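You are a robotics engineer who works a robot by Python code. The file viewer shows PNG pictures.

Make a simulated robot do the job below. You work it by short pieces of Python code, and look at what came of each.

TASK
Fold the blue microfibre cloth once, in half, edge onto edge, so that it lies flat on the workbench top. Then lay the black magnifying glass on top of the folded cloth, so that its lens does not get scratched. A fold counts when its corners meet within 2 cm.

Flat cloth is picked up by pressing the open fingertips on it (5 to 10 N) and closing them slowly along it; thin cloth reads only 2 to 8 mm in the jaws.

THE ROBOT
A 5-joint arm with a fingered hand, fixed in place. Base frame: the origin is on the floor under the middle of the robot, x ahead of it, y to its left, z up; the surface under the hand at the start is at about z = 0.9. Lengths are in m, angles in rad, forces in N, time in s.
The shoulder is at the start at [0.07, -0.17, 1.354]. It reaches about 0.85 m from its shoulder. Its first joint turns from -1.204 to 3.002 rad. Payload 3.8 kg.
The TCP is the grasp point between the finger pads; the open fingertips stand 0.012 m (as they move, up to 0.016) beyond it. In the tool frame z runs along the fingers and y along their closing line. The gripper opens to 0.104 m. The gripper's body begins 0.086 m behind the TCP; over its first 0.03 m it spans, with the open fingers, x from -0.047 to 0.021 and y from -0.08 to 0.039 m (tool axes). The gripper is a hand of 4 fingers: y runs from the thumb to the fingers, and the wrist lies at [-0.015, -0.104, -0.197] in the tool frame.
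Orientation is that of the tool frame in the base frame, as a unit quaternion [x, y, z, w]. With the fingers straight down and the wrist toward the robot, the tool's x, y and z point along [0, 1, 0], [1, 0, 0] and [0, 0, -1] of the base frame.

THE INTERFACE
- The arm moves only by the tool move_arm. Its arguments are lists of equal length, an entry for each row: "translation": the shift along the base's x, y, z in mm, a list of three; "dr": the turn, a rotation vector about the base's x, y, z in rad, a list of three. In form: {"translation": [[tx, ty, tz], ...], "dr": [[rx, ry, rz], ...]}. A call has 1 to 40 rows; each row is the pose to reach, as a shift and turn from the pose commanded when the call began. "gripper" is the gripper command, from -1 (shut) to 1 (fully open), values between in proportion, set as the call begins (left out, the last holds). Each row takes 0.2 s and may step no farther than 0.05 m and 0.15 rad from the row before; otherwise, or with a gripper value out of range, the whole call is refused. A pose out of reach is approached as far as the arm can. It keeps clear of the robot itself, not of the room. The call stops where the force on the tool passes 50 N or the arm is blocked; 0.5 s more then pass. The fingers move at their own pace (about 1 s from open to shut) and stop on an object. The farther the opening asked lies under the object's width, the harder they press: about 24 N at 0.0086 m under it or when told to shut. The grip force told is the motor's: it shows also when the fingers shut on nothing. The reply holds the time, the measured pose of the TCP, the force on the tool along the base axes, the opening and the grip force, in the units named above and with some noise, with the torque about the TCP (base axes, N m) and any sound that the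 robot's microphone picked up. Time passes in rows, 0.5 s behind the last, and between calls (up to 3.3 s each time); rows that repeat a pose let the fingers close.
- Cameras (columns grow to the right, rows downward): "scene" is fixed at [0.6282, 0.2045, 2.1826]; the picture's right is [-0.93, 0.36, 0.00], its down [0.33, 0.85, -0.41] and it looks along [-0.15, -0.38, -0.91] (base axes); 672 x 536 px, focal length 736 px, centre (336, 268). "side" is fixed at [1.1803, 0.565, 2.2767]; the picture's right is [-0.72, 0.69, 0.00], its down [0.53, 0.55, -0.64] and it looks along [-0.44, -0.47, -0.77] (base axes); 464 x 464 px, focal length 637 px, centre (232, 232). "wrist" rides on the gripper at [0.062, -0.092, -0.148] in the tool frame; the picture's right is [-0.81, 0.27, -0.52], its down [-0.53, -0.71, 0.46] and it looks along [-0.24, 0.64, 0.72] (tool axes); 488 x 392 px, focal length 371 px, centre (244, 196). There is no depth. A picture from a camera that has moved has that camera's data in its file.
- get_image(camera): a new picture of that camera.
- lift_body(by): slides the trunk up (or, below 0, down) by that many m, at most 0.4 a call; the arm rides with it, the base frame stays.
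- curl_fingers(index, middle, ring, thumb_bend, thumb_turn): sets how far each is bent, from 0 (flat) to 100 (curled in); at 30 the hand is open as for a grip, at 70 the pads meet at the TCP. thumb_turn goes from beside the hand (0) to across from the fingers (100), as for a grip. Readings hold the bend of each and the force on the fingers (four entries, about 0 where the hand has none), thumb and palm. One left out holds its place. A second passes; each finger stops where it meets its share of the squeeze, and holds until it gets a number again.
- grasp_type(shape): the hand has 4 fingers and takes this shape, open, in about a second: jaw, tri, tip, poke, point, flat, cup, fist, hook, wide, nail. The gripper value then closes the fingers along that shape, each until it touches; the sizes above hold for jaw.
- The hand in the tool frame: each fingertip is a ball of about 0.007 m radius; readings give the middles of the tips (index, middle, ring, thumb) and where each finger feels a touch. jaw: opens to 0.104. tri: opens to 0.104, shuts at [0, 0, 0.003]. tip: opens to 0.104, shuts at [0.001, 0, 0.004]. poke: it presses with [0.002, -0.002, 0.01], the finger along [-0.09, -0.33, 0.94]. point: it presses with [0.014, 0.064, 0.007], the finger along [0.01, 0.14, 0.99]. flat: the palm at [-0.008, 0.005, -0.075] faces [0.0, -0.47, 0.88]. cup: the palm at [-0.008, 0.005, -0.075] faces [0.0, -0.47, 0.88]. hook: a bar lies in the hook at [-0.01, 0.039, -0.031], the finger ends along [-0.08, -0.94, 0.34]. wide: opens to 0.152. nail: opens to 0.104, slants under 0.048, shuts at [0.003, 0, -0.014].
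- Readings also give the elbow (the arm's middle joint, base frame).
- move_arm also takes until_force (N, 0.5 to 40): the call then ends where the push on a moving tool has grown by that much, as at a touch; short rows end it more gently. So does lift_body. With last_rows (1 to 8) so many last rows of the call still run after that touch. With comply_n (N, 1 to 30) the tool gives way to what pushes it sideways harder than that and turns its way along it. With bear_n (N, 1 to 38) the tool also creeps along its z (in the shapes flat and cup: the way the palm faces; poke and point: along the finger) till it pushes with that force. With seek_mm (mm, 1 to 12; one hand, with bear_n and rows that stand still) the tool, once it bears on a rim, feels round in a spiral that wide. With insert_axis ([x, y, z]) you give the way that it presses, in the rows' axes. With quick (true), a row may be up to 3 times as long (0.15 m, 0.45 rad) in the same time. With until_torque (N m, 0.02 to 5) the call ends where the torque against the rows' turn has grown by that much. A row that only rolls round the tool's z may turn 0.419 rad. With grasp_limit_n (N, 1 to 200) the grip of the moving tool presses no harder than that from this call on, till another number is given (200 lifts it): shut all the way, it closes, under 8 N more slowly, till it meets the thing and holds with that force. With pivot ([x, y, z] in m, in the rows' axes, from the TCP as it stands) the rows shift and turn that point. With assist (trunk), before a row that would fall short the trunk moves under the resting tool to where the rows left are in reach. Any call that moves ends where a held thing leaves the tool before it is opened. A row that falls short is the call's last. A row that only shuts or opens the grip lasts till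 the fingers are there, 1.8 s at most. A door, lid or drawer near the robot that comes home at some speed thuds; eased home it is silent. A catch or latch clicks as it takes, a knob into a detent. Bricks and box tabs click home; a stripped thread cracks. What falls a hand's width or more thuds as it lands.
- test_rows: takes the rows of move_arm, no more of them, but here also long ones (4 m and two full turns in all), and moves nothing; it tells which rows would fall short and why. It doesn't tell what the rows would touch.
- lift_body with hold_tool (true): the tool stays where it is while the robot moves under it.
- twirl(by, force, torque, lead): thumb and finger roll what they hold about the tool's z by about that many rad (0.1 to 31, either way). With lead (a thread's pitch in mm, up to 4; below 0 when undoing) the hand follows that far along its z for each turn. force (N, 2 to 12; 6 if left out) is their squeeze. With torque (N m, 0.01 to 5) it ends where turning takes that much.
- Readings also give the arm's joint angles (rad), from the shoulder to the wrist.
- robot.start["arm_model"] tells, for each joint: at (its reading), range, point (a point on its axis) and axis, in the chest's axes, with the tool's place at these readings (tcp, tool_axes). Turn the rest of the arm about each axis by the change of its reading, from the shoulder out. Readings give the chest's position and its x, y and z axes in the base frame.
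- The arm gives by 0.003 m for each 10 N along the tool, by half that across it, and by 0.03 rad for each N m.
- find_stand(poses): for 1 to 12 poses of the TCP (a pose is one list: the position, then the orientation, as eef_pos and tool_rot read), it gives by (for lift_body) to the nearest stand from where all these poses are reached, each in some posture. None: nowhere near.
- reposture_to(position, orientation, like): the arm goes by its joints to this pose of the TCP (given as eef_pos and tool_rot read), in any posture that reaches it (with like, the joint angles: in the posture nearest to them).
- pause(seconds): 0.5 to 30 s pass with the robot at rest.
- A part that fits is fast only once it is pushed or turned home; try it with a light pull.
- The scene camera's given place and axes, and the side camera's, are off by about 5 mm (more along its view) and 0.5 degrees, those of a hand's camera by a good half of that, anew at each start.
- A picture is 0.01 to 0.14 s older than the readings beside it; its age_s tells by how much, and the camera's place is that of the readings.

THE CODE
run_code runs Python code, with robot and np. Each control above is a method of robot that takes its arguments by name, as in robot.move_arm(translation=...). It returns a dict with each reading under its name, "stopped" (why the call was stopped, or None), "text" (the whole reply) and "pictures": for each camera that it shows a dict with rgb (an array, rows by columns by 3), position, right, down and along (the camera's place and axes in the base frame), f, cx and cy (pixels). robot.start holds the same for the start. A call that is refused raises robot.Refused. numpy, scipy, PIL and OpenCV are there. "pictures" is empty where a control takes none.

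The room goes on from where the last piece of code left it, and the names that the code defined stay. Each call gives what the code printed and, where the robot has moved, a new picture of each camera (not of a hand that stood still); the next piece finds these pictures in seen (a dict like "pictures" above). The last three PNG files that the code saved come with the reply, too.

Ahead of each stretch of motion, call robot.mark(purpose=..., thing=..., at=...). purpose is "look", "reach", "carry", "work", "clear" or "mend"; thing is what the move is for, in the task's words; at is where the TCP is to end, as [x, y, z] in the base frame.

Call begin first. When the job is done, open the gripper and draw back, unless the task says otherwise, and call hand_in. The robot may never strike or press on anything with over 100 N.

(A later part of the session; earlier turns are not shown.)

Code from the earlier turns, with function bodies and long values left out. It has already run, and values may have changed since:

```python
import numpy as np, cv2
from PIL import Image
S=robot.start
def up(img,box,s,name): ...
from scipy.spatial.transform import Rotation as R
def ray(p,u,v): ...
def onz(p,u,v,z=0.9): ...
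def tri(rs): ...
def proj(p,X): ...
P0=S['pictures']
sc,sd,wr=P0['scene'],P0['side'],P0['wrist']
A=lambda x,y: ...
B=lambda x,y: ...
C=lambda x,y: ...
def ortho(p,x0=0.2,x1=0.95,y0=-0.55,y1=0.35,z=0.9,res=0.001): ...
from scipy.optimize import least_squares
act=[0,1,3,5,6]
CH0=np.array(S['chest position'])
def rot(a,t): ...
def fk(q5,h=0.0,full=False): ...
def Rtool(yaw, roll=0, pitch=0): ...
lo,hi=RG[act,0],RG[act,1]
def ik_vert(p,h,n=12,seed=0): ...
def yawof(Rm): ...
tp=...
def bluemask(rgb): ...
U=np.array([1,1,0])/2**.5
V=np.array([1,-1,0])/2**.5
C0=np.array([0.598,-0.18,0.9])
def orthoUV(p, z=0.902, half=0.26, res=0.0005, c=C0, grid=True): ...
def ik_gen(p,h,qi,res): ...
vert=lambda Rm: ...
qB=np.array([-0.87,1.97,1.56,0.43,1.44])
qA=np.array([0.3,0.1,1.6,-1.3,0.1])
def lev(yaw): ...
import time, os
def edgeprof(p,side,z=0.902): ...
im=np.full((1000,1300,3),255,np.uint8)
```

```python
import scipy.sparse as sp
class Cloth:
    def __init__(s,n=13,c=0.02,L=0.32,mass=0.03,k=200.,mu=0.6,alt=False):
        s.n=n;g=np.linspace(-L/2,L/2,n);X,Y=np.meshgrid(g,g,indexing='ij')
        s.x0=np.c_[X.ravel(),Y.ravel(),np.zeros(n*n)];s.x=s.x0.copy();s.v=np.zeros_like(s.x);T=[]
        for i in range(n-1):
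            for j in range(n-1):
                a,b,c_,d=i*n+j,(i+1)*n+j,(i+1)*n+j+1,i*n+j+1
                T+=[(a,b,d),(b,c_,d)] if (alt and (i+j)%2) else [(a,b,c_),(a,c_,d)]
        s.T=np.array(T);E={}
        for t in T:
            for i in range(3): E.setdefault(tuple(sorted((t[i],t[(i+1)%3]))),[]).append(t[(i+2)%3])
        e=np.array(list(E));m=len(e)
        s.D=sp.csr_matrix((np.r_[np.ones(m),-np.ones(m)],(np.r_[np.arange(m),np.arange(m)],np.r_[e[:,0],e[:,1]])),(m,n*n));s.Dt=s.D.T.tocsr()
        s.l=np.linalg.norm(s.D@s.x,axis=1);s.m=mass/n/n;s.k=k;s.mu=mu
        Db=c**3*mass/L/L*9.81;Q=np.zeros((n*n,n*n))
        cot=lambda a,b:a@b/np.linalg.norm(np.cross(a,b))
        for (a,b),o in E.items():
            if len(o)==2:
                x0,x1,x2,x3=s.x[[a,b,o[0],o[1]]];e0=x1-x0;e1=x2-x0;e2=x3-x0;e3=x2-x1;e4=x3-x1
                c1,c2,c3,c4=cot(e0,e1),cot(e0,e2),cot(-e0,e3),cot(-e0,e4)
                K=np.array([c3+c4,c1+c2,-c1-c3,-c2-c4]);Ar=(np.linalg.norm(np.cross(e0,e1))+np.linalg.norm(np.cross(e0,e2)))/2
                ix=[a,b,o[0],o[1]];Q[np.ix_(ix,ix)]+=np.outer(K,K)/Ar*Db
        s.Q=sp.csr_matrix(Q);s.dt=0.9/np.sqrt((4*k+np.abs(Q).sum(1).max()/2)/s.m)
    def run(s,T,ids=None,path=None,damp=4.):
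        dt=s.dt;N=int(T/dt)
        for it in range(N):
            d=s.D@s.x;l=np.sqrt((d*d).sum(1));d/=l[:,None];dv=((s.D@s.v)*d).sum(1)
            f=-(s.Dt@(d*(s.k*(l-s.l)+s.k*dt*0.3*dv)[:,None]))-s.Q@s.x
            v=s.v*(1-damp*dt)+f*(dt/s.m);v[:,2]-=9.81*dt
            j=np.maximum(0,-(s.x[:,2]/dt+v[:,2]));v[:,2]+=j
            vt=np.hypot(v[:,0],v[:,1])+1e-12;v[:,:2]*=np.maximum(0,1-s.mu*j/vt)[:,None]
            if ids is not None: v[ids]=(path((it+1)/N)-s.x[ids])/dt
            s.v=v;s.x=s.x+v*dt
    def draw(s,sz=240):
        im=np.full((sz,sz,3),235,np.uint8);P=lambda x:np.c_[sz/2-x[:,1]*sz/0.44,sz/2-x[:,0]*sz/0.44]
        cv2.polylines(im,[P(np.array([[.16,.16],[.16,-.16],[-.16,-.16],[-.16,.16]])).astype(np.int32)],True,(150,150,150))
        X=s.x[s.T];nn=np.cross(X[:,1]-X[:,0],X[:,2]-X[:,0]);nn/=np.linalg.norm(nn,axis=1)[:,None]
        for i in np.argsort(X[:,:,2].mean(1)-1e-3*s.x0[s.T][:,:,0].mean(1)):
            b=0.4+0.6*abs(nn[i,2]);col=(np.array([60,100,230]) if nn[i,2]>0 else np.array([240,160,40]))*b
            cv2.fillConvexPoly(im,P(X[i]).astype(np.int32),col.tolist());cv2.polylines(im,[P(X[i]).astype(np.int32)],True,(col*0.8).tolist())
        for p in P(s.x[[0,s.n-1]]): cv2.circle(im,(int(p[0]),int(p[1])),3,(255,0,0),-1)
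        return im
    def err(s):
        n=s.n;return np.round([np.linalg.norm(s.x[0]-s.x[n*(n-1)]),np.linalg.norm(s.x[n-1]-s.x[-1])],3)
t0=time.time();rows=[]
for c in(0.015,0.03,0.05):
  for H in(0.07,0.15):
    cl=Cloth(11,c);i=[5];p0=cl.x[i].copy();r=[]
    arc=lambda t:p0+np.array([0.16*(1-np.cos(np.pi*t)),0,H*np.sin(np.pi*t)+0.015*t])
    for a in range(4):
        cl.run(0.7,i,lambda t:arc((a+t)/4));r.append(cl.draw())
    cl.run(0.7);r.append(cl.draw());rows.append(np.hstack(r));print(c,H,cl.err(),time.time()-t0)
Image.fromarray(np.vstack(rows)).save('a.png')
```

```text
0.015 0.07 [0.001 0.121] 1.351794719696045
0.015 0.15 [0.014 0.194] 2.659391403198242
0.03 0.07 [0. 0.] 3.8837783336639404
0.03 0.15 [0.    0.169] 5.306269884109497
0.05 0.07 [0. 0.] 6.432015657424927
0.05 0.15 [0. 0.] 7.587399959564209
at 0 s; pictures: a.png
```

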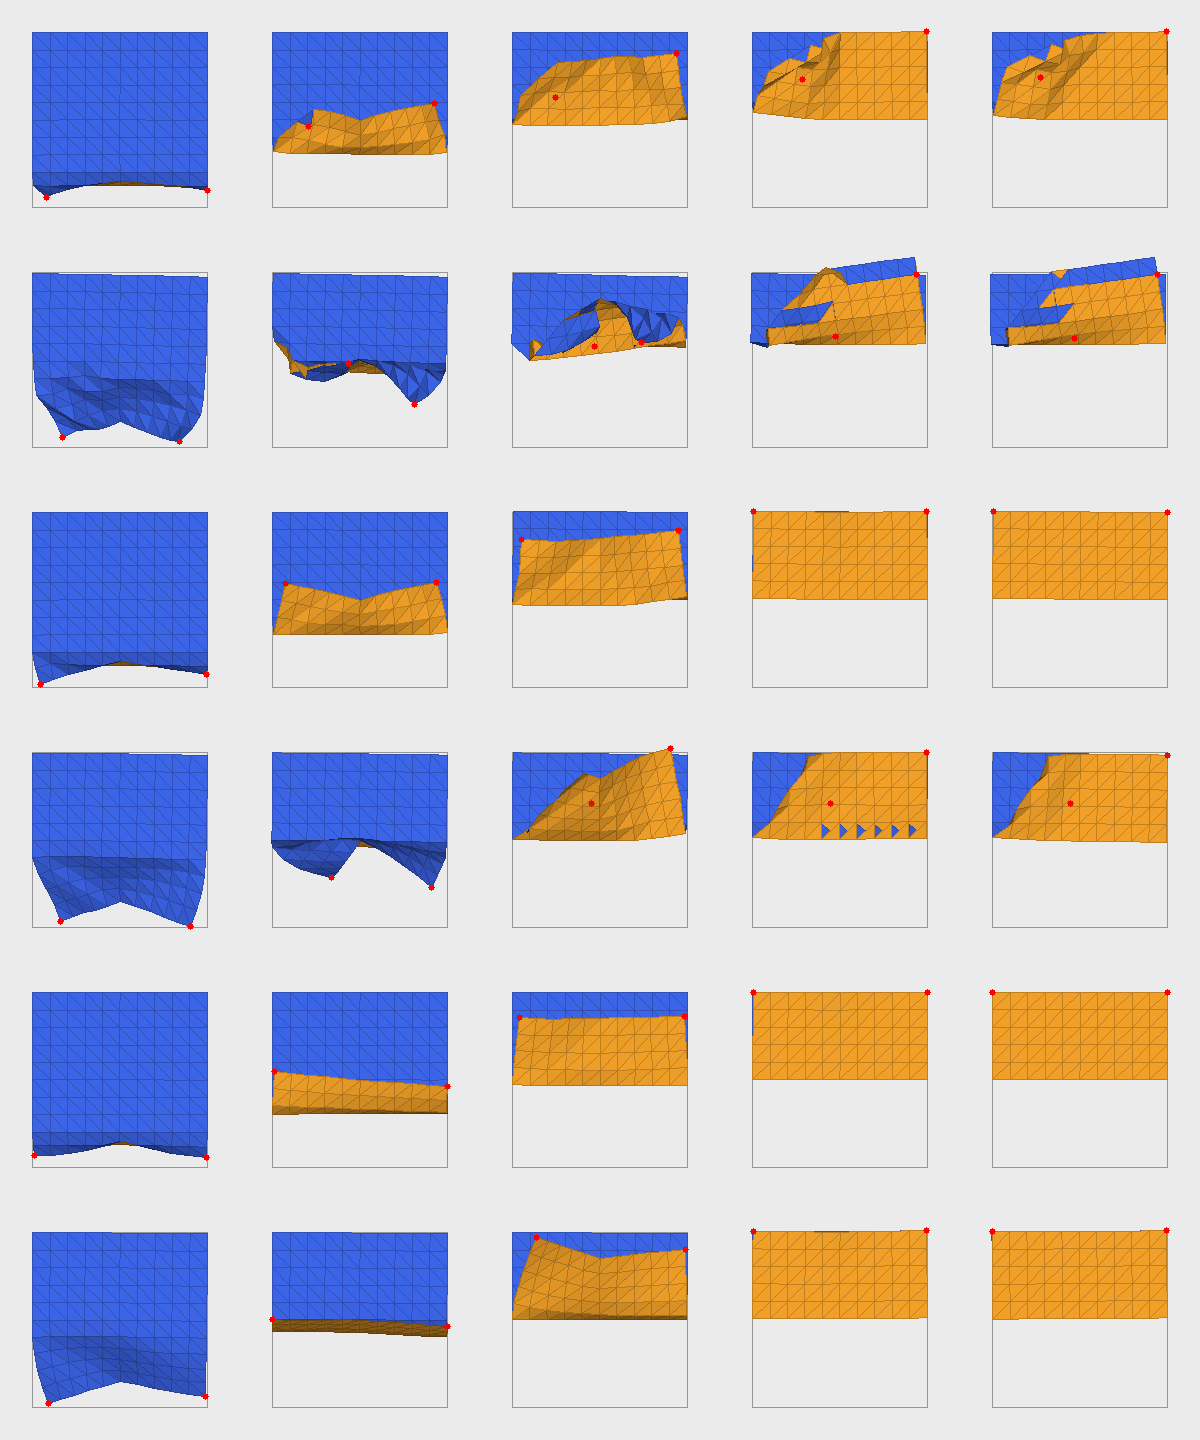

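```python
t0=time.time()
def trial(n,c,H,alt=False,T=3.0,row=0,mu=0.6):
    cl=Cloth(n,c,alt=alt,mu=mu);i=[row*n+n//2];p0=cl.x[i].copy();D=-2*p0[0,0]
    def arc(t):
        s_=(1-np.cos(np.pi*t))/2
        return p0+np.array([D*s_,0,H*min(1,np.sin(np.pi*t)*1.5)+0.012*t*(t>0.7)])
    cl.run(T,i,arc);cl.run(0.5);return cl
rows=[]
for n,c,alt in[(9,0.012,False),(13,0.012,False),(13,0.022,False),(13,0.012,True),(13,0.022,True)]:
    r=[]
    for H in(0.02,0.035,0.05,0.07,0.10):
        cl=trial(n,c,H,alt);r.append(cl.draw());print(n,c,alt,H,cl.err())
    rows.append(np.hstack(r))
Image.fromarray(np.vstack(rows)).save('a.png');print(time.time()-t0)
```

```text
9 0.012 False 0.02 [0.24  0.307]
9 0.012 False 0.035 [0.047 0.151]
9 0.012 False 0.05 [0.001 0.153]
9 0.012 False 0.07 [0.   0.17]
9 0.012 False 0.1 [0.    0.196]
13 0.012 False 0.02 [0.11  0.194]
13 0.012 False 0.035 [0.025 0.208]
13 0.012 False 0.05 [0.009 0.156]
13 0.012 False 0.07 [0.    0.189]
13 0.012 False 0.1 [0.046 0.182]
13 0.022 False 0.02 [0.04  0.218]
13 0.022 False 0.035 [0.027 0.01 ]
13 0.022 False 0.05 [0. 0.]
13 0.022 False 0.07 [0. 0.]
13 0.022 False 0.1 [0.    0.151]
13 0.012 True 0.02 [0.192 0.192]
13 0.012 True 0.035 [0.102 0.102]
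13 0.012 True 0.05 [0.142 0.142]
13 0.012 True 0.07 [0.181 0.181]
13 0.012 True 0.1 [0.101 0.102]
13 0.022 True 0.02 [0.219 0.219]
13 0.022 True 0.035 [0.017 0.017]
13 0.022 True 0.05 [0.005 0.005]
13 0.022 True 0.07 [0. 0.]
13 0.022 True 0.1 [0.151 0.151]
32.061821937561035
at 0 s; pictures: a.png
```

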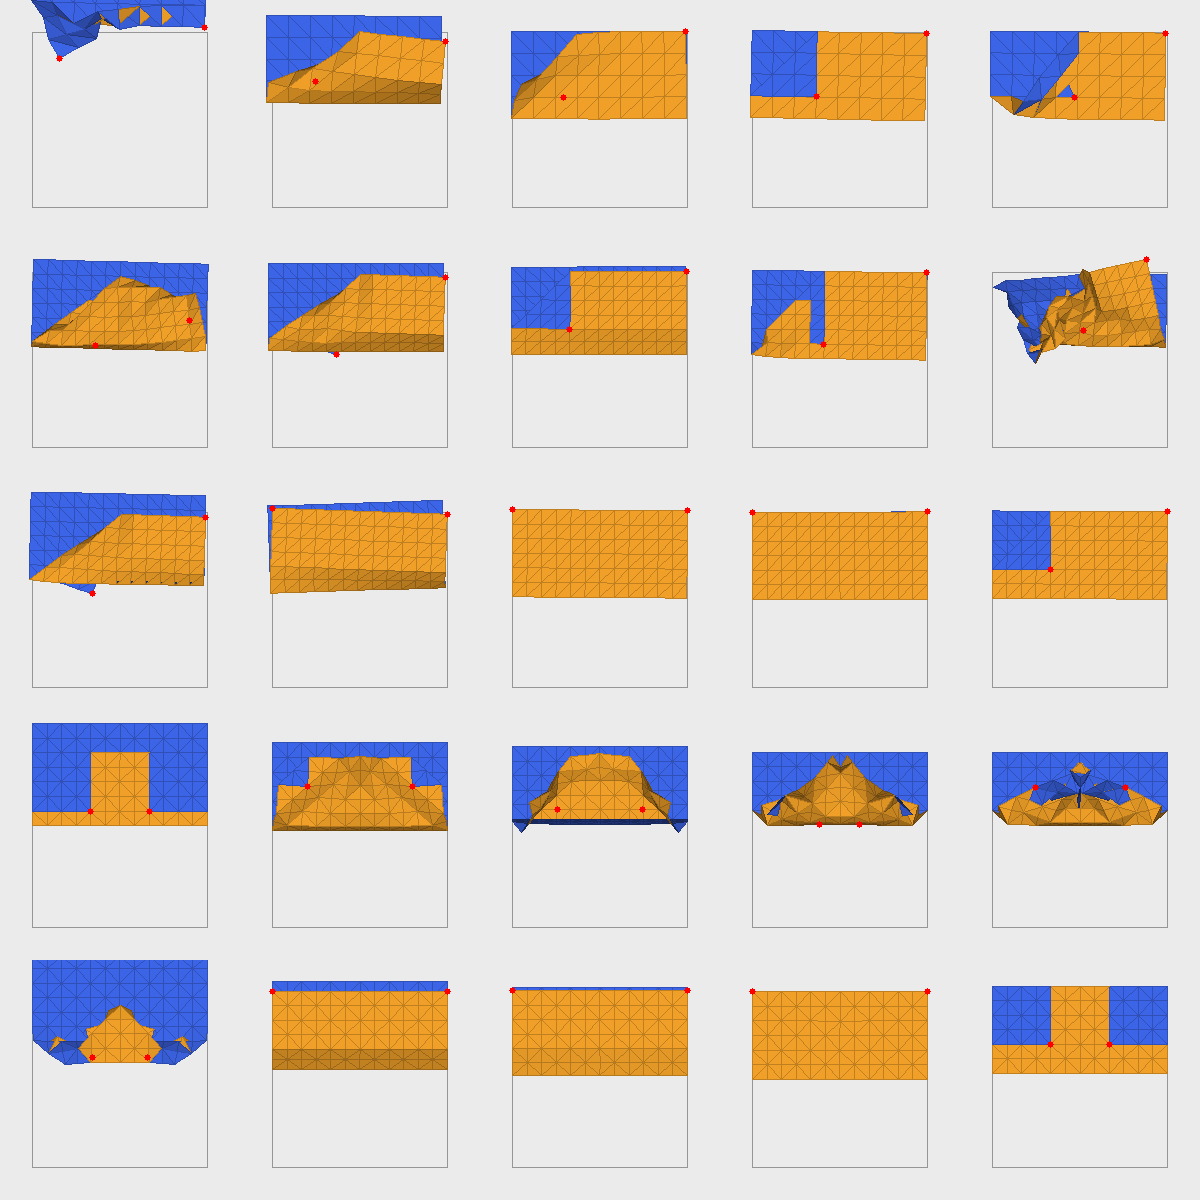

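```python
H=0.0
def uv(u,v,z): 
    p=C0+u*U+v*V; p=p.copy(); p[2]=z; return p
def touv(p): 
    d=np.array(p)-C0; return np.array([d@U,d@V,p[2]])
last=S
def pose(r=None):
    r=r or last; return np.array(r['eef_pos']),R.from_quat(r['tool_rot']).as_matrix()
def q5(r=None): return np.array((r or last)['joint angles'])[act]
def hnow(r=None): return (r or last)['chest position'][2]-CH0[2]
def ydir(yaw,pitch=0): 
    yaw,pitch=np.radians([yaw,pitch]); return np.array([np.cos(yaw)*np.cos(pitch),np.sin(yaw)*np.cos(pitch),np.sin(pitch)])
def ik_y(p,yaw,pitch=0,qi=None,h=None):
    d=ydir(yaw,pitch); h=hnow() if h is None else h
    q,e=ik_gen(np.array(p),h,q5() if qi is None else qi,lambda Rm:Rm[:,1]-d)
    return q,fk(q,h)[1],e
def desc(Rm): return 'yaw %.1f pitch %.1f roll %.1f'%(yawof(Rm),np.degrees(np.arcsin(Rm[2,1])),np.degrees(np.arctan2(Rm[2,0],-Rm[2,2])))
def mkrows(poses,base):
    p0,R0=base
    return dict(translation=[((p-p0)*1000).tolist() for p,_ in poses],dr=[R.from_matrix(Rm@R0.T).as_rotvec().tolist() for _,Rm in poses])
def chk(poses,base):
    P=[base]+list(poses)
    return max(np.linalg.norm(a[0]-b[0]) for a,b in zip(P,P[1:])),max(R.from_matrix(a[1]@b[1].T).magnitude() for a,b in zip(P,P[1:]))
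def ease(n): 
    t=np.arange(1,n+1)/n; return 0.5*(t+t*t*(3-2*t))
def path_y(p0,y0,pi0,p1,y1,pi1,n,bump=0,h=None,qi=None):
    out=[];q=q5() if qi is None else qi
    for t in ease(n):
        p=p0+(p1-p0)*t+np.array([0,0,bump*np.sin(np.pi*t)])
        q,Rm,e=ik_y(p,y0+(y1-y0)*t,pi0+(pi1-pi0)*t,q,h); assert e<1e-3,(t,e); out.append((p,Rm))
    return out
cmd=pose(S)
pg=uv(-0.003,0.137,0.945)
ps=path_y(cmd[0],yawof(cmd[1]),0,pg,-45,0,12,0.02)
print(desc(ps[-1][1]),chk(ps,cmd)); print(robot.test_rows(**mkrows(ps,cmd))['text'])
for yaw,pi in[(-45,0),(-35,0),(-25,0),(-15,0),(-45,-15),(-35,-15),(-25,15),(-15,15)]:
    q,Rm,e=ik_y(uv(0,-0.11,0.92),yaw,pi,qA); e_t=ps[-1][1].T@U
    print(desc(Rm),round(e,4),np.round(q,2),'edge dir in uv',np.round([(Rm@e_t)@U,(Rm@e_t)@V,(Rm@e_t)[2]],2))
print('shelf corner',tri([ray(sc,53,349),ray(sd,95,226)]))
```

```text
yaw -45.0 pitch 0.0 roll 22.6 (np.float64(0.0346814753087727), 0.09169208334770369)
every row is in reach
fingertips at the last pose, as now bent (base frame): [[0.74, -0.316, 0.944], [0.73, -0.328, 0.937], [0.718, -0.34, 0.934], [0.653, -0.237, 0.943]]
yaw -45.0 pitch -0.0 roll 53.3 0.0 [-0.17 -0.08  1.88 -0.64  1.06] edge dir in uv [0.86 0.   0.51]
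yaw -35.0 pitch -0.0 roll 36.8 0.0 [-0.06 -0.08  1.93 -1.    0.79] edge dir in uv [ 0.95 -0.17  0.25]
yaw -25.0 pitch -0.0 roll 25.7 0.0 [ 0.03 -0.08  1.91 -1.18  0.56] edge dir in uv [ 0.94 -0.34  0.05]
yaw -15.0 pitch -0.0 roll 17.2 0.0 [ 0.09 -0.09  1.89 -1.28  0.34] edge dir in uv [ 0.86 -0.5  -0.09]
yaw -45.0 pitch -15.0 roll 38.0 0.0 [ 0.02 -0.07  1.91 -1.23  1.07] edge dir in uv [0.96 0.07 0.26]
yaw -35.0 pitch -15.0 roll 25.9 0.0 [ 0.14 -0.06  1.86 -1.44  0.81] edge dir in uv [ 0.99 -0.16  0.06]
yaw -25.0 pitch 15.0 roll 30.0 0.0 [-0.11 -0.1   1.92 -0.77  0.48] edge dir in uv [ 0.92 -0.37  0.13]
yaw -15.0 pitch 15.0 roll 19.4 0.0 [-0.07 -0.11  1.93 -0.9   0.27] edge dir in uv [ 0.87 -0.49 -0.05]
shelf corner (array([ 0.8363, -0.1536,  1.3877]), [0.0051, 0.0051])
at 0 s; pictures: scene, wrist, side
```

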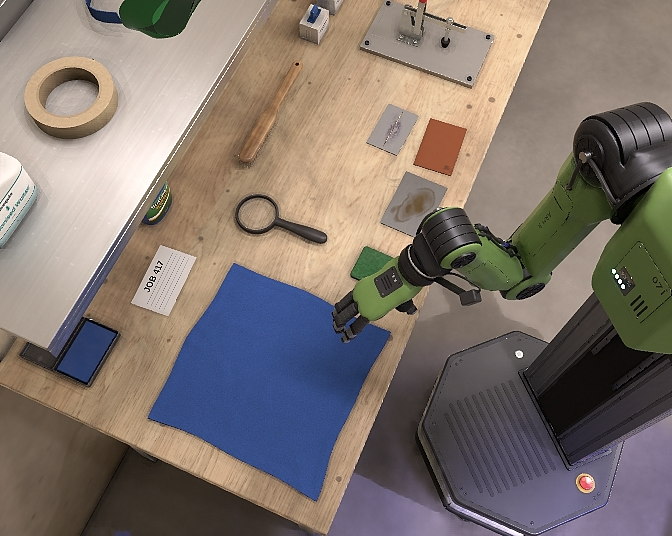

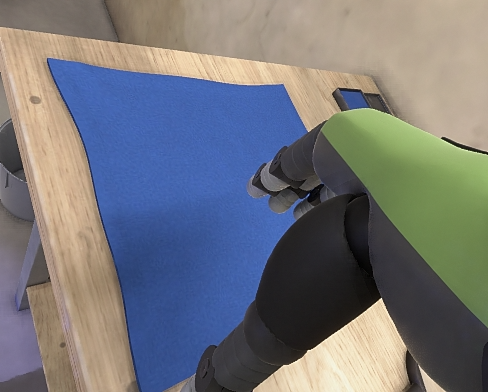

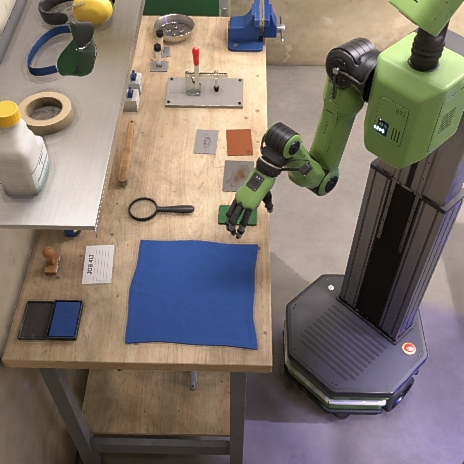

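```python
LOG=[]
def show(r):
    global last
    last=r;LOG.append(r);p,Rm=pose(r)
    print('t',r['time_s'],'stop',r['stopped'],'uvz',touv(p),desc(Rm),'F',r['force'],'T',r['torque'],'w',r['grip_width'],'ff',r['finger_force'],r['finger forces'],'bend',r['bend'])
    print('  tips uvz',np.round([touv(p+Rm@np.array(t)) for t in r['fingertips']],4).tolist())
def go(ps,**kw):
    global cmd
    r=robot.move_arm(**mkrows(ps,cmd),**kw); show(r)
    cmd=ps[-1] if not r['stopped'] else pose(r)
    return r
robot.mark(purpose='reach',thing='blue microfibre cloth',at=uv(-0.003,0.137,0.91).tolist())
r=robot.grasp_type(shape='tip'); show(r); print(r['fingertips'])
r=go(ps,gripper=-0.1); print(r['text'])
```

```text
t 0.9 stop None uvz [-0.1148 -0.1546  1.0556] yaw 0.2 pitch 0.0 roll 0.3 F [0.0, 0.9, 0.2] T [0.03, 0.01, -0.02] w 0.103 ff 0.0 [0.0, 0.0, 0.1, 0.0, 0.1, 0.1] bend [31.0, 90.0, 92.0, 30.0, 97.0]
  tips uvz [[-0.0731, -0.1146, 1.0528], [-0.1228, -0.1505, 1.0986], [-0.1387, -0.1414, 1.1054], [-0.1569, -0.1957, 1.0533]]
[[0.0009, 0.0578, 0.0028], [-0.0083, -0.0028, -0.043], [-0.026, -0.0077, -0.0499], [-0.0005, -0.0588, 0.0023]]
t 3.8 stop None uvz [-0.0021  0.1382  0.9426] yaw -44.9 pitch -0.2 roll 22.3 F [-0.9, -0.3, -0.2] T [0.0, 0.0, -0.02] w 0.0446 ff 0.0 [0.1, 0.1, 0.0, 0.0, 0.1, 0.0] bend [51.0, 93.0, 95.0, 54.0, 100.0]
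  tips uvz [[-0.0004, 0.1684, 0.939], [-0.0281, 0.1346, 0.9823], [-0.0467, 0.1309, 0.984], [-0.0007, 0.1068, 0.9397]]
time_s: 3.8
eef_pos: [0.6942, -0.2792, 0.9426]
tool_rot: [0.906, 0.376, 0.178, -0.076]
force: [-0.9, -0.3, -0.2]
torque: [0.0, 0.0, -0.02]
grip_width: 0.0446
finger_force: 0.0
shape: tip
bend: [51.0, 93.0, 95.0, 54.0, 100.0]
finger forces: [0.1, 0.1, 0.0, 0.0, 0.1, 0.0]
fingertips: [[0.0002, 0.0302, 0.0038], [-0.0089, -0.0038, -0.0466], [-0.0255, -0.0075, -0.0552], [0.0002, -0.0314, 0.0034]]
joint angles: [0.579, 0.209, 0.0, 1.185, 0.0, -1.056, 0.867]
elbow: [0.2739, -0.2409, 1.0939]
joints allow a turn about the tool's z of: [0.0, 0.0]
trunk travel left (down, up): [-0.806, 0.134]
chest position: [0.0002, -0.0006, 1.3536]
chest axes: [[1.0, 0.0, -0.0002], [0.0, 1.0, 0.0002], [0.0002, -0.0002, 1.0]]
at 4 s; pictures: scene, wrist, side
```

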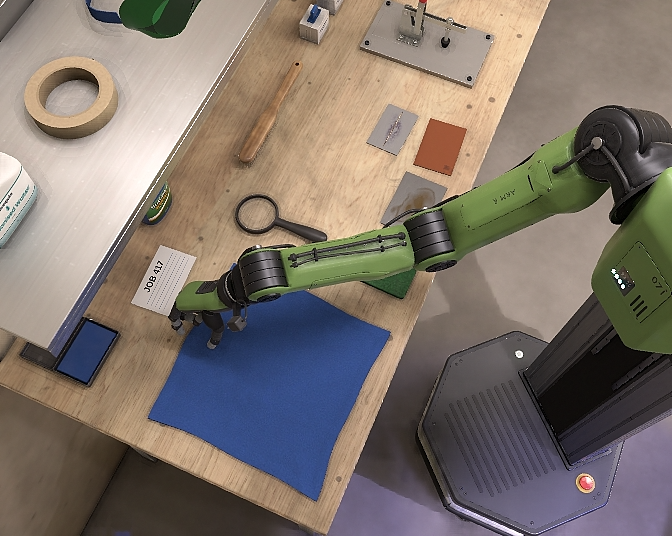

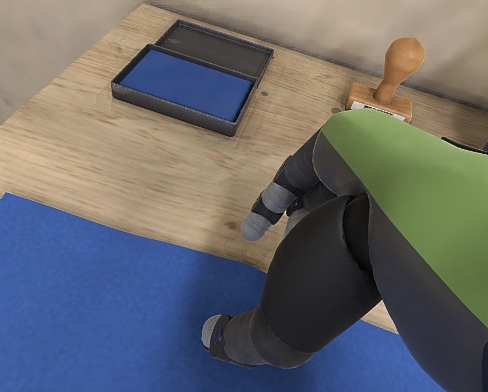

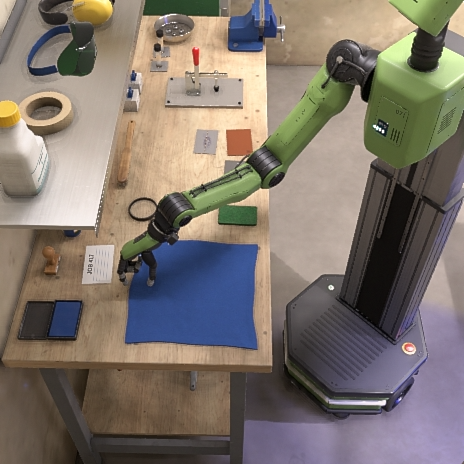

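```python
P1=dict(seen); r1=last
def tips(r=None):
    r=r or last;p,Rm=pose(r);return np.array([p+Rm@np.array(t) for t in r['fingertips']])
def ann(p,pts,s=2,box=None,name='a.png',rad=None):
    im=np.asarray(p['rgb']).astype(np.uint8);box=box or (0,0,im.shape[1],im.shape[0])
    im=np.array(Image.fromarray(im).crop(box).resize(((box[2]-box[0])*s,(box[3]-box[1])*s),Image.LANCZOS))
    for X in pts:
        a=(proj(p,X)-box[:2])*s; rr=3 if rad is None else int(rad*p['f']/np.linalg.norm(X-p['position'])*s)
        cv2.circle(im,(int(a[0]),int(a[1])),rr,(255,0,0),1)
    if name: Image.fromarray(im).save(name)
    return im
ann(P1['wrist'],tips()[[0,3]],2,rad=0.007,name='a.png')
Image.fromarray(orthoUV(P1['wrist'],half=0.2,c=uv(0.05,0.2,0.9),res=0.0004,grid=True)).save('b.png')
i1=ann(P1['scene'],tips()[[0,3]],7,(155,280,245,370),None,0.007);i2=ann(P1['side'],tips()[[0,3]],7,(100,220,190,310),None,0.007)
Image.fromarray(np.hstack([i1,i2])).save('c.png')
```

```text
at 4 s; pictures: a.png, b.png, c.png
```

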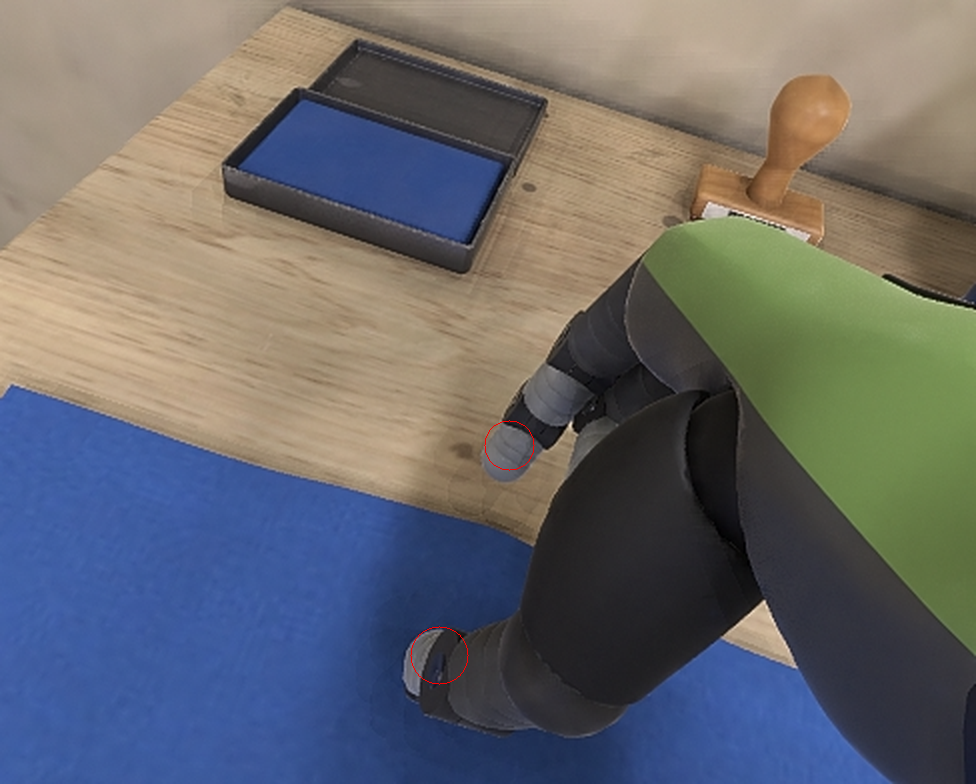

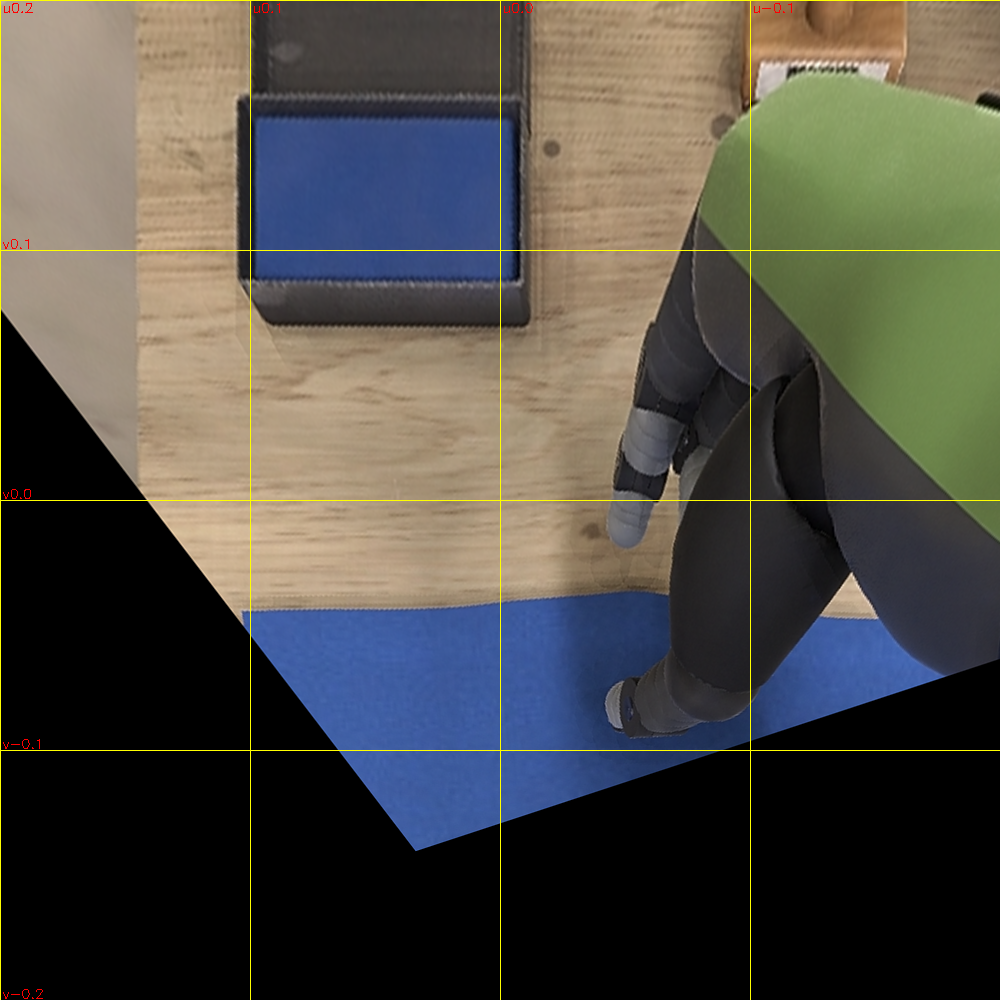

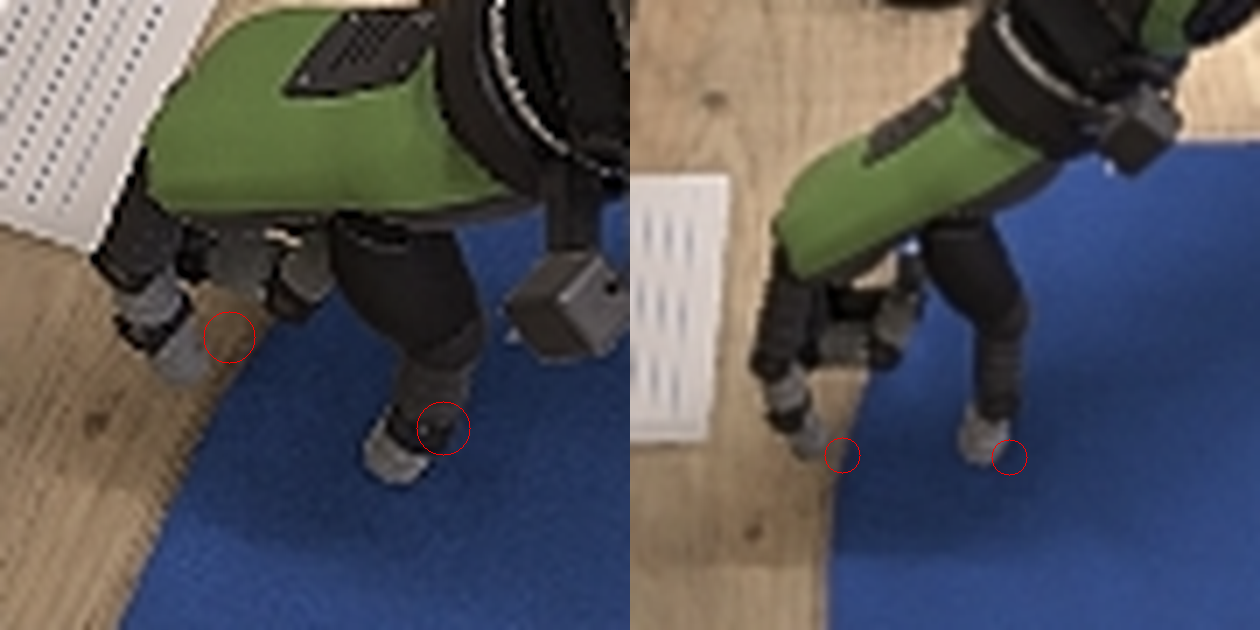

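```python
def camfix(p,name,x,r=None):
    i={'scene':0,'side':6,'wrist':12}[name];dp=x[i:i+3];dr=x[i+3:i+6]
    M=np.array([p['right'],p['down'],p['along']]).T
    M2=M@R.from_rotvec(dr).as_matrix();q=dict(p);q['position']=np.array(p['position'])+M@dp
    q['right'],q['down'],q['along']=M2.T;return q
t1=tips(r1);t0_=tips(S)
known=[('scene',P1,(180.4,331.1),t1[0],0.7),('scene',P1,(211.1,345.1),t1[3],0.7),('side',P1,(126.1,282.9),t1[0],0.7),('side',P1,(149.7,283.7),t1[3],0.7),
('wrist',P1,(253,228.5),t1[0],1.5),('wrist',P1,(216,333.5),t1[3],2.5),('wrist',P0,(259.5,186.5),t0_[0],1.5),
('scene',P0,A(678,505),t0_[0],1.0),('side',P0,B(743,326),t0_[0],1.0)]
feat={'R':([('scene',P0,A(342,279)),('side',P0,B(253,350))],0.002),
'N':([('scene',P0,A(813,487)),('side',P0,B(840,373))],0.002),
'L':([('scene',P0,A(590,994)),('side',P0,B(837,897)),('wrist',P0,C(94,117))],0.002),
'F':([('scene',P0,A(84,745)),('side',P0,B(175,866)),('wrist',P0,C(567,168)),('wrist',P1,C(12,385))],0.002),
'k1':([('scene',P0,A(656,927)),('side',P0,B(875,813)),('wrist',P0,C(70,199))],0),
'k2':([('scene',P1,(97/7+155,422/7+280)),('side',P1,(125/7+100,532/7+220)),('wrist',P1,C(462,451))],0),
'k3':([('scene',P0,A(242,205)),('side',P0,B(110,322))],0),'k4':([('scene',P0,A(323,62)),('side',P0,B(135,167))],0)}
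def resid(x):
    o=[]
    for i,(sp_,sr) in zip((0,6,12),((0.005,0.007),(0.005,0.007),(0.003,0.004))): o+=list(x[i:i+3]/(np.array([1,1,2])*sp_))+list(x[i+3:i+6]/sr)
    o.append((x[18]-0.9)/0.005)
    for n,P,px,X,s in known: o+=list((proj(camfix(P[n],n,x),X)-px)/s)
    for j,(k,(obs,dz)) in enumerate(feat.items()):
        X=np.r_[x[19+2*j:21+2*j],x[18]+dz]
        for n,P,px in obs: o+=list((proj(camfix(P[n],n,x),X)-px)/(1.0 if n=='wrist' else 0.6))
    return np.array(o)
x0=np.r_[np.zeros(18),0.9,np.concatenate([onz(v[0][0][1]['scene'],*v[0][0][2])[:2] for v in feat.values()])]
sol=least_squares(resid,x0);XC=sol.x;print(XC[:19],np.abs(sol.fun).max(),sol.cost)
for j,k in enumerate(feat): print(k,touv(np.r_[XC[19+2*j:21+2*j],XC[18]]))
fx=lambda P,n:camfix(P[n],n,XC)
for P,n in((P0,'scene'),(P1,'wrist')):
    e=edgeprof(fx(P,n),'T',XC[18]+0.002);print(n,[np.round(e[np.argmin(abs(e[:,0]-u))],4).tolist() for u in(0.04,0.01,0,-0.01)])
```

```text
[ 0.0011 -0.0009  0.0108  0.0028  0.0071  0.0009  0.0012  0.      0.0055 -0.0037  0.0057  0.0008  0.0013 -0.0029 -0.0006 -0.0029 -0.0034 -0.0019  0.9015] 1.2964677260273731 9.402894901459813
R [-0.1705  0.1535  0.9015]
N [-0.1616 -0.1708  0.9015]
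L [ 0.1624 -0.1675  0.9015]
F [0.1537 0.1563 0.9015]
k1 [ 0.1141 -0.1867  0.9015]
k2 [0.0143 0.1911 0.9015]
k3 [-0.1917  0.2362  0.9015]
k4 [-0.3073  0.2373  0.9015]
scene [[0.04, 0.1625], [0.01, 0.1652], [-0.0, 0.1657], [-0.01, 0.1652]]
wrist [[0.04, 0.1622], [0.01, 0.1646], [0.005, 0.1895], [-0.01, 0.1652]]
at 4 s; pictures: none, as the robot has not moved
```

```python
ZT=XC[18]
off=cmd[0]-pose()[0]; print(off)
tgt=uv(-0.009,0.128,0.905)+off*[1,1,0]
ps=[]
for t,z in zip((0.5,0.9,1,1,1),(0.936,0.927,0.92,0.914,0.908)):
    p=cmd[0]+(tgt-cmd[0])*t; p[2]=z
    q,Rm,e=ik_y(p,-45,0.5); ps.append((p,Rm))
r=go(ps,until_force=3)
```

```text
[-0.0014  0.0002  0.0024]
t 6.0 stop stopped in row 5: the force on the tool changed by as much as was asked; the commanded pose now lies on the row's line, as far along as the tool got uvz [-0.0086  0.1283  0.915 ] yaw -45.1 pitch 0.5 roll 23.9 F [0.3, 0.2, 0.7] T [-0.01, 0.03, -0.01] w 0.0463 ff 0.0 [0.0, 0.0, 0.0, 0.0, 0.1, 0.0] bend [51.0, 93.0, 95.0, 52.0, 100.0]
  tips uvz [[-0.0067, 0.159, 0.9118], [-0.0356, 0.1241, 0.954], [-0.0543, 0.1204, 0.9551], [-0.007, 0.0969, 0.9117]]
at 6 s; pictures: scene, wrist, side
```

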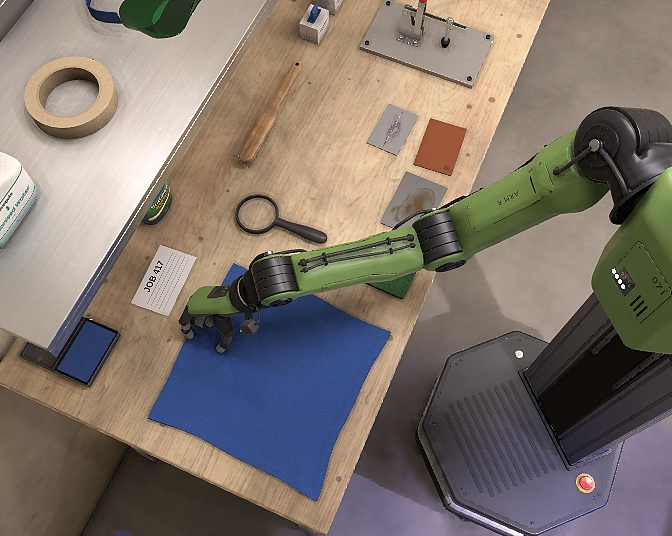

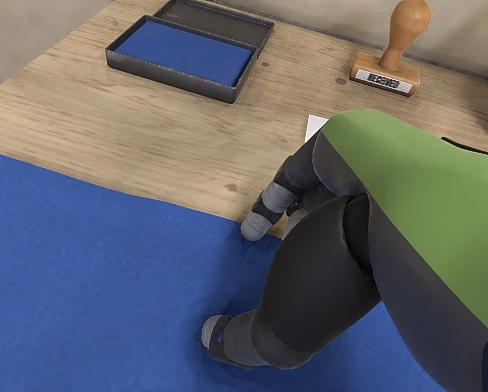

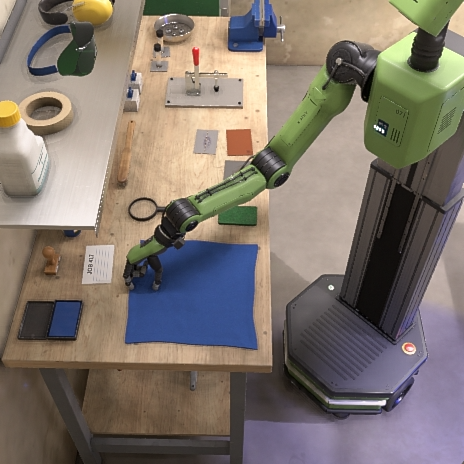

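```python
def still(n,**kw):
    r=robot.move_arm(translation=[[0,0,0]]*n,dr=[[0,0,0]]*n,**kw); show(r); return r
robot.mark(purpose='work',thing='blue microfibre cloth',at=pose()[0].tolist())
r=still(4,bear_n=7,insert_axis=[0,0,-1]); print(r['text'])
r=still(4,bear_n=7,insert_axis=[0,0,-1],gripper=-0.5,grasp_limit_n=7)
```

```text
t 7.0 stop None uvz [-0.01    0.1281  0.9139] yaw -44.9 pitch 0.7 roll 24.1 F [-1.1, -1.2, 7.2] T [0.08, 0.11, 0.12] w 0.0467 ff 0.1 [0.0, 0.0, 0.1, 0.0, 0.0, 0.1] bend [51.0, 93.0, 95.0, 52.0, 100.0]
  tips uvz [[-0.008, 0.1589, 0.9108], [-0.0372, 0.1238, 0.9528], [-0.0558, 0.1202, 0.9538], [-0.0085, 0.0968, 0.9105]]
time_s: 7.0
eef_pos: [0.6815, -0.2777, 0.9139]
tool_rot: [0.903, 0.376, 0.195, -0.074]
force: [-1.1, -1.2, 7.2]
mean force: [-0.53, -0.68, 4.66]
torque: [0.08, 0.11, 0.12]
grip_width: 0.0467
finger_force: 0.1
shape: tip
bend: [51.0, 93.0, 95.0, 52.0, 100.0]
finger forces: [0.0, 0.0, 0.1, 0.0, 0.0, 0.1]
fingertips: [[0.0004, 0.0307, 0.004], [-0.0089, -0.0038, -0.0466], [-0.0255, -0.0075, -0.0552], [0.0002, -0.0314, 0.0034]]
joint angles: [0.511, 0.208, 0.0, 1.18, 0.0, -0.955, 0.892]
elbow: [0.2574, -0.24, 1.0814]
joints allow a turn about the tool's z of: [0.0, 0.0]
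trunk travel left (down, up): [-0.806, 0.134]
chest position: [-0.0008, 0.0002, 1.3531]
chest axes: [[1.0, -0.0002, 0.0012], [0.0002, 1.0, 0.0], [-0.0012, 0.0, 1.0]]
t 8.3 stop None uvz [-0.0083  0.1272  0.9123] yaw -44.9 pitch 0.7 roll 24.0 F [-0.4, -0.8, 3.5] T [0.01, 0.02, -0.01] w 0.0244 ff 3.3 [0.0, 0.0, 0.0, 0.0, 0.0, 0.0] bend [70.0, 95.0, 97.0, 61.0, 100.0]
  tips uvz [[-0.0067, 0.1369, 0.9108], [-0.0364, 0.1221, 0.9551], [-0.0548, 0.1197, 0.9561], [-0.0063, 0.1114, 0.9116]]
at 8 s; pictures: scene, wrist, side
```

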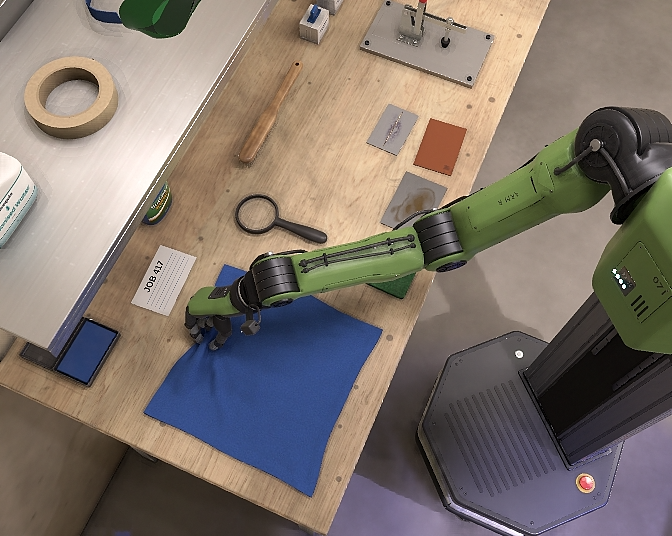

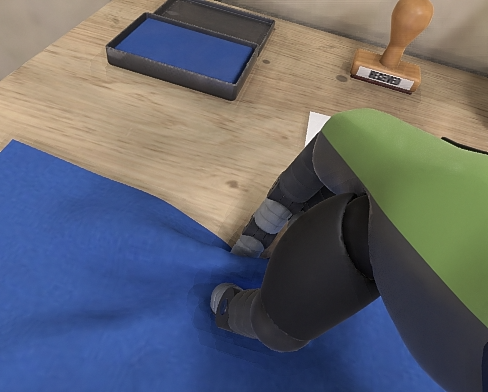

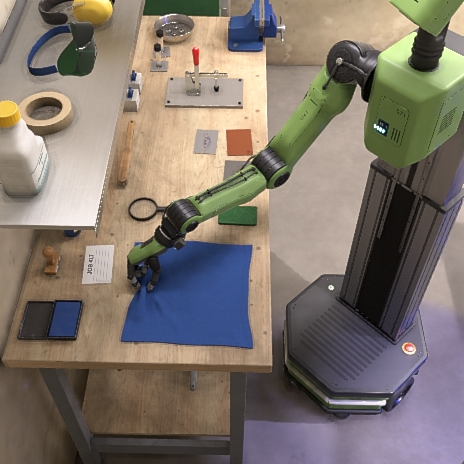

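```python
def look(P=None,box=None):
    P=P or seen
    a=ann(fx(P,'scene'),[],4,(130,250,400,510),None); b=ann(fx(P,'side'),[],6,(105,215,275,365),None)
    Image.fromarray(a).save('a.png');Image.fromarray(b).save('b.png')
    if 'wrist' in P: ann(fx(P,'wrist'),[],2 if box is None else 4,box,'c.png')
P2=dict(seen)
look(box=(0,130,300,392)); print(last['text'])
```

```text
time_s: 8.3
eef_pos: [0.6821, -0.2758, 0.9123]
tool_rot: [0.903, 0.376, 0.194, -0.074]
force: [-0.4, -0.8, 3.5]
mean force: [-1.02, 0.17, 6.08]
torque: [0.01, 0.02, -0.01]
grip_width: 0.0244
finger_force: 3.3
shape: tip
bend: [70.0, 95.0, 97.0, 61.0, 100.0]
finger forces: [0.0, 0.0, 0.0, 0.0, 0.0, 0.0]
fingertips: [[0.0008, 0.0097, 0.0021], [-0.0083, -0.0046, -0.0506], [-0.0247, -0.007, -0.059], [0.0016, -0.0158, 0.0013]]
joint angles: [0.51, 0.208, 0.0, 1.18, 0.0, -0.955, 0.894]
elbow: [0.2577, -0.2389, 1.0785]
joints allow a turn about the tool's z of: [0.0, 0.0]
trunk travel left (down, up): [-0.806, 0.134]
chest position: [-0.0002, -0.0003, 1.3539]
chest axes: [[1.0, 0.0002, 0.0006], [-0.0002, 1.0, -0.0001], [-0.0006, 0.0001, 1.0]]
at 8 s; pictures: a.png, b.png, c.png
```

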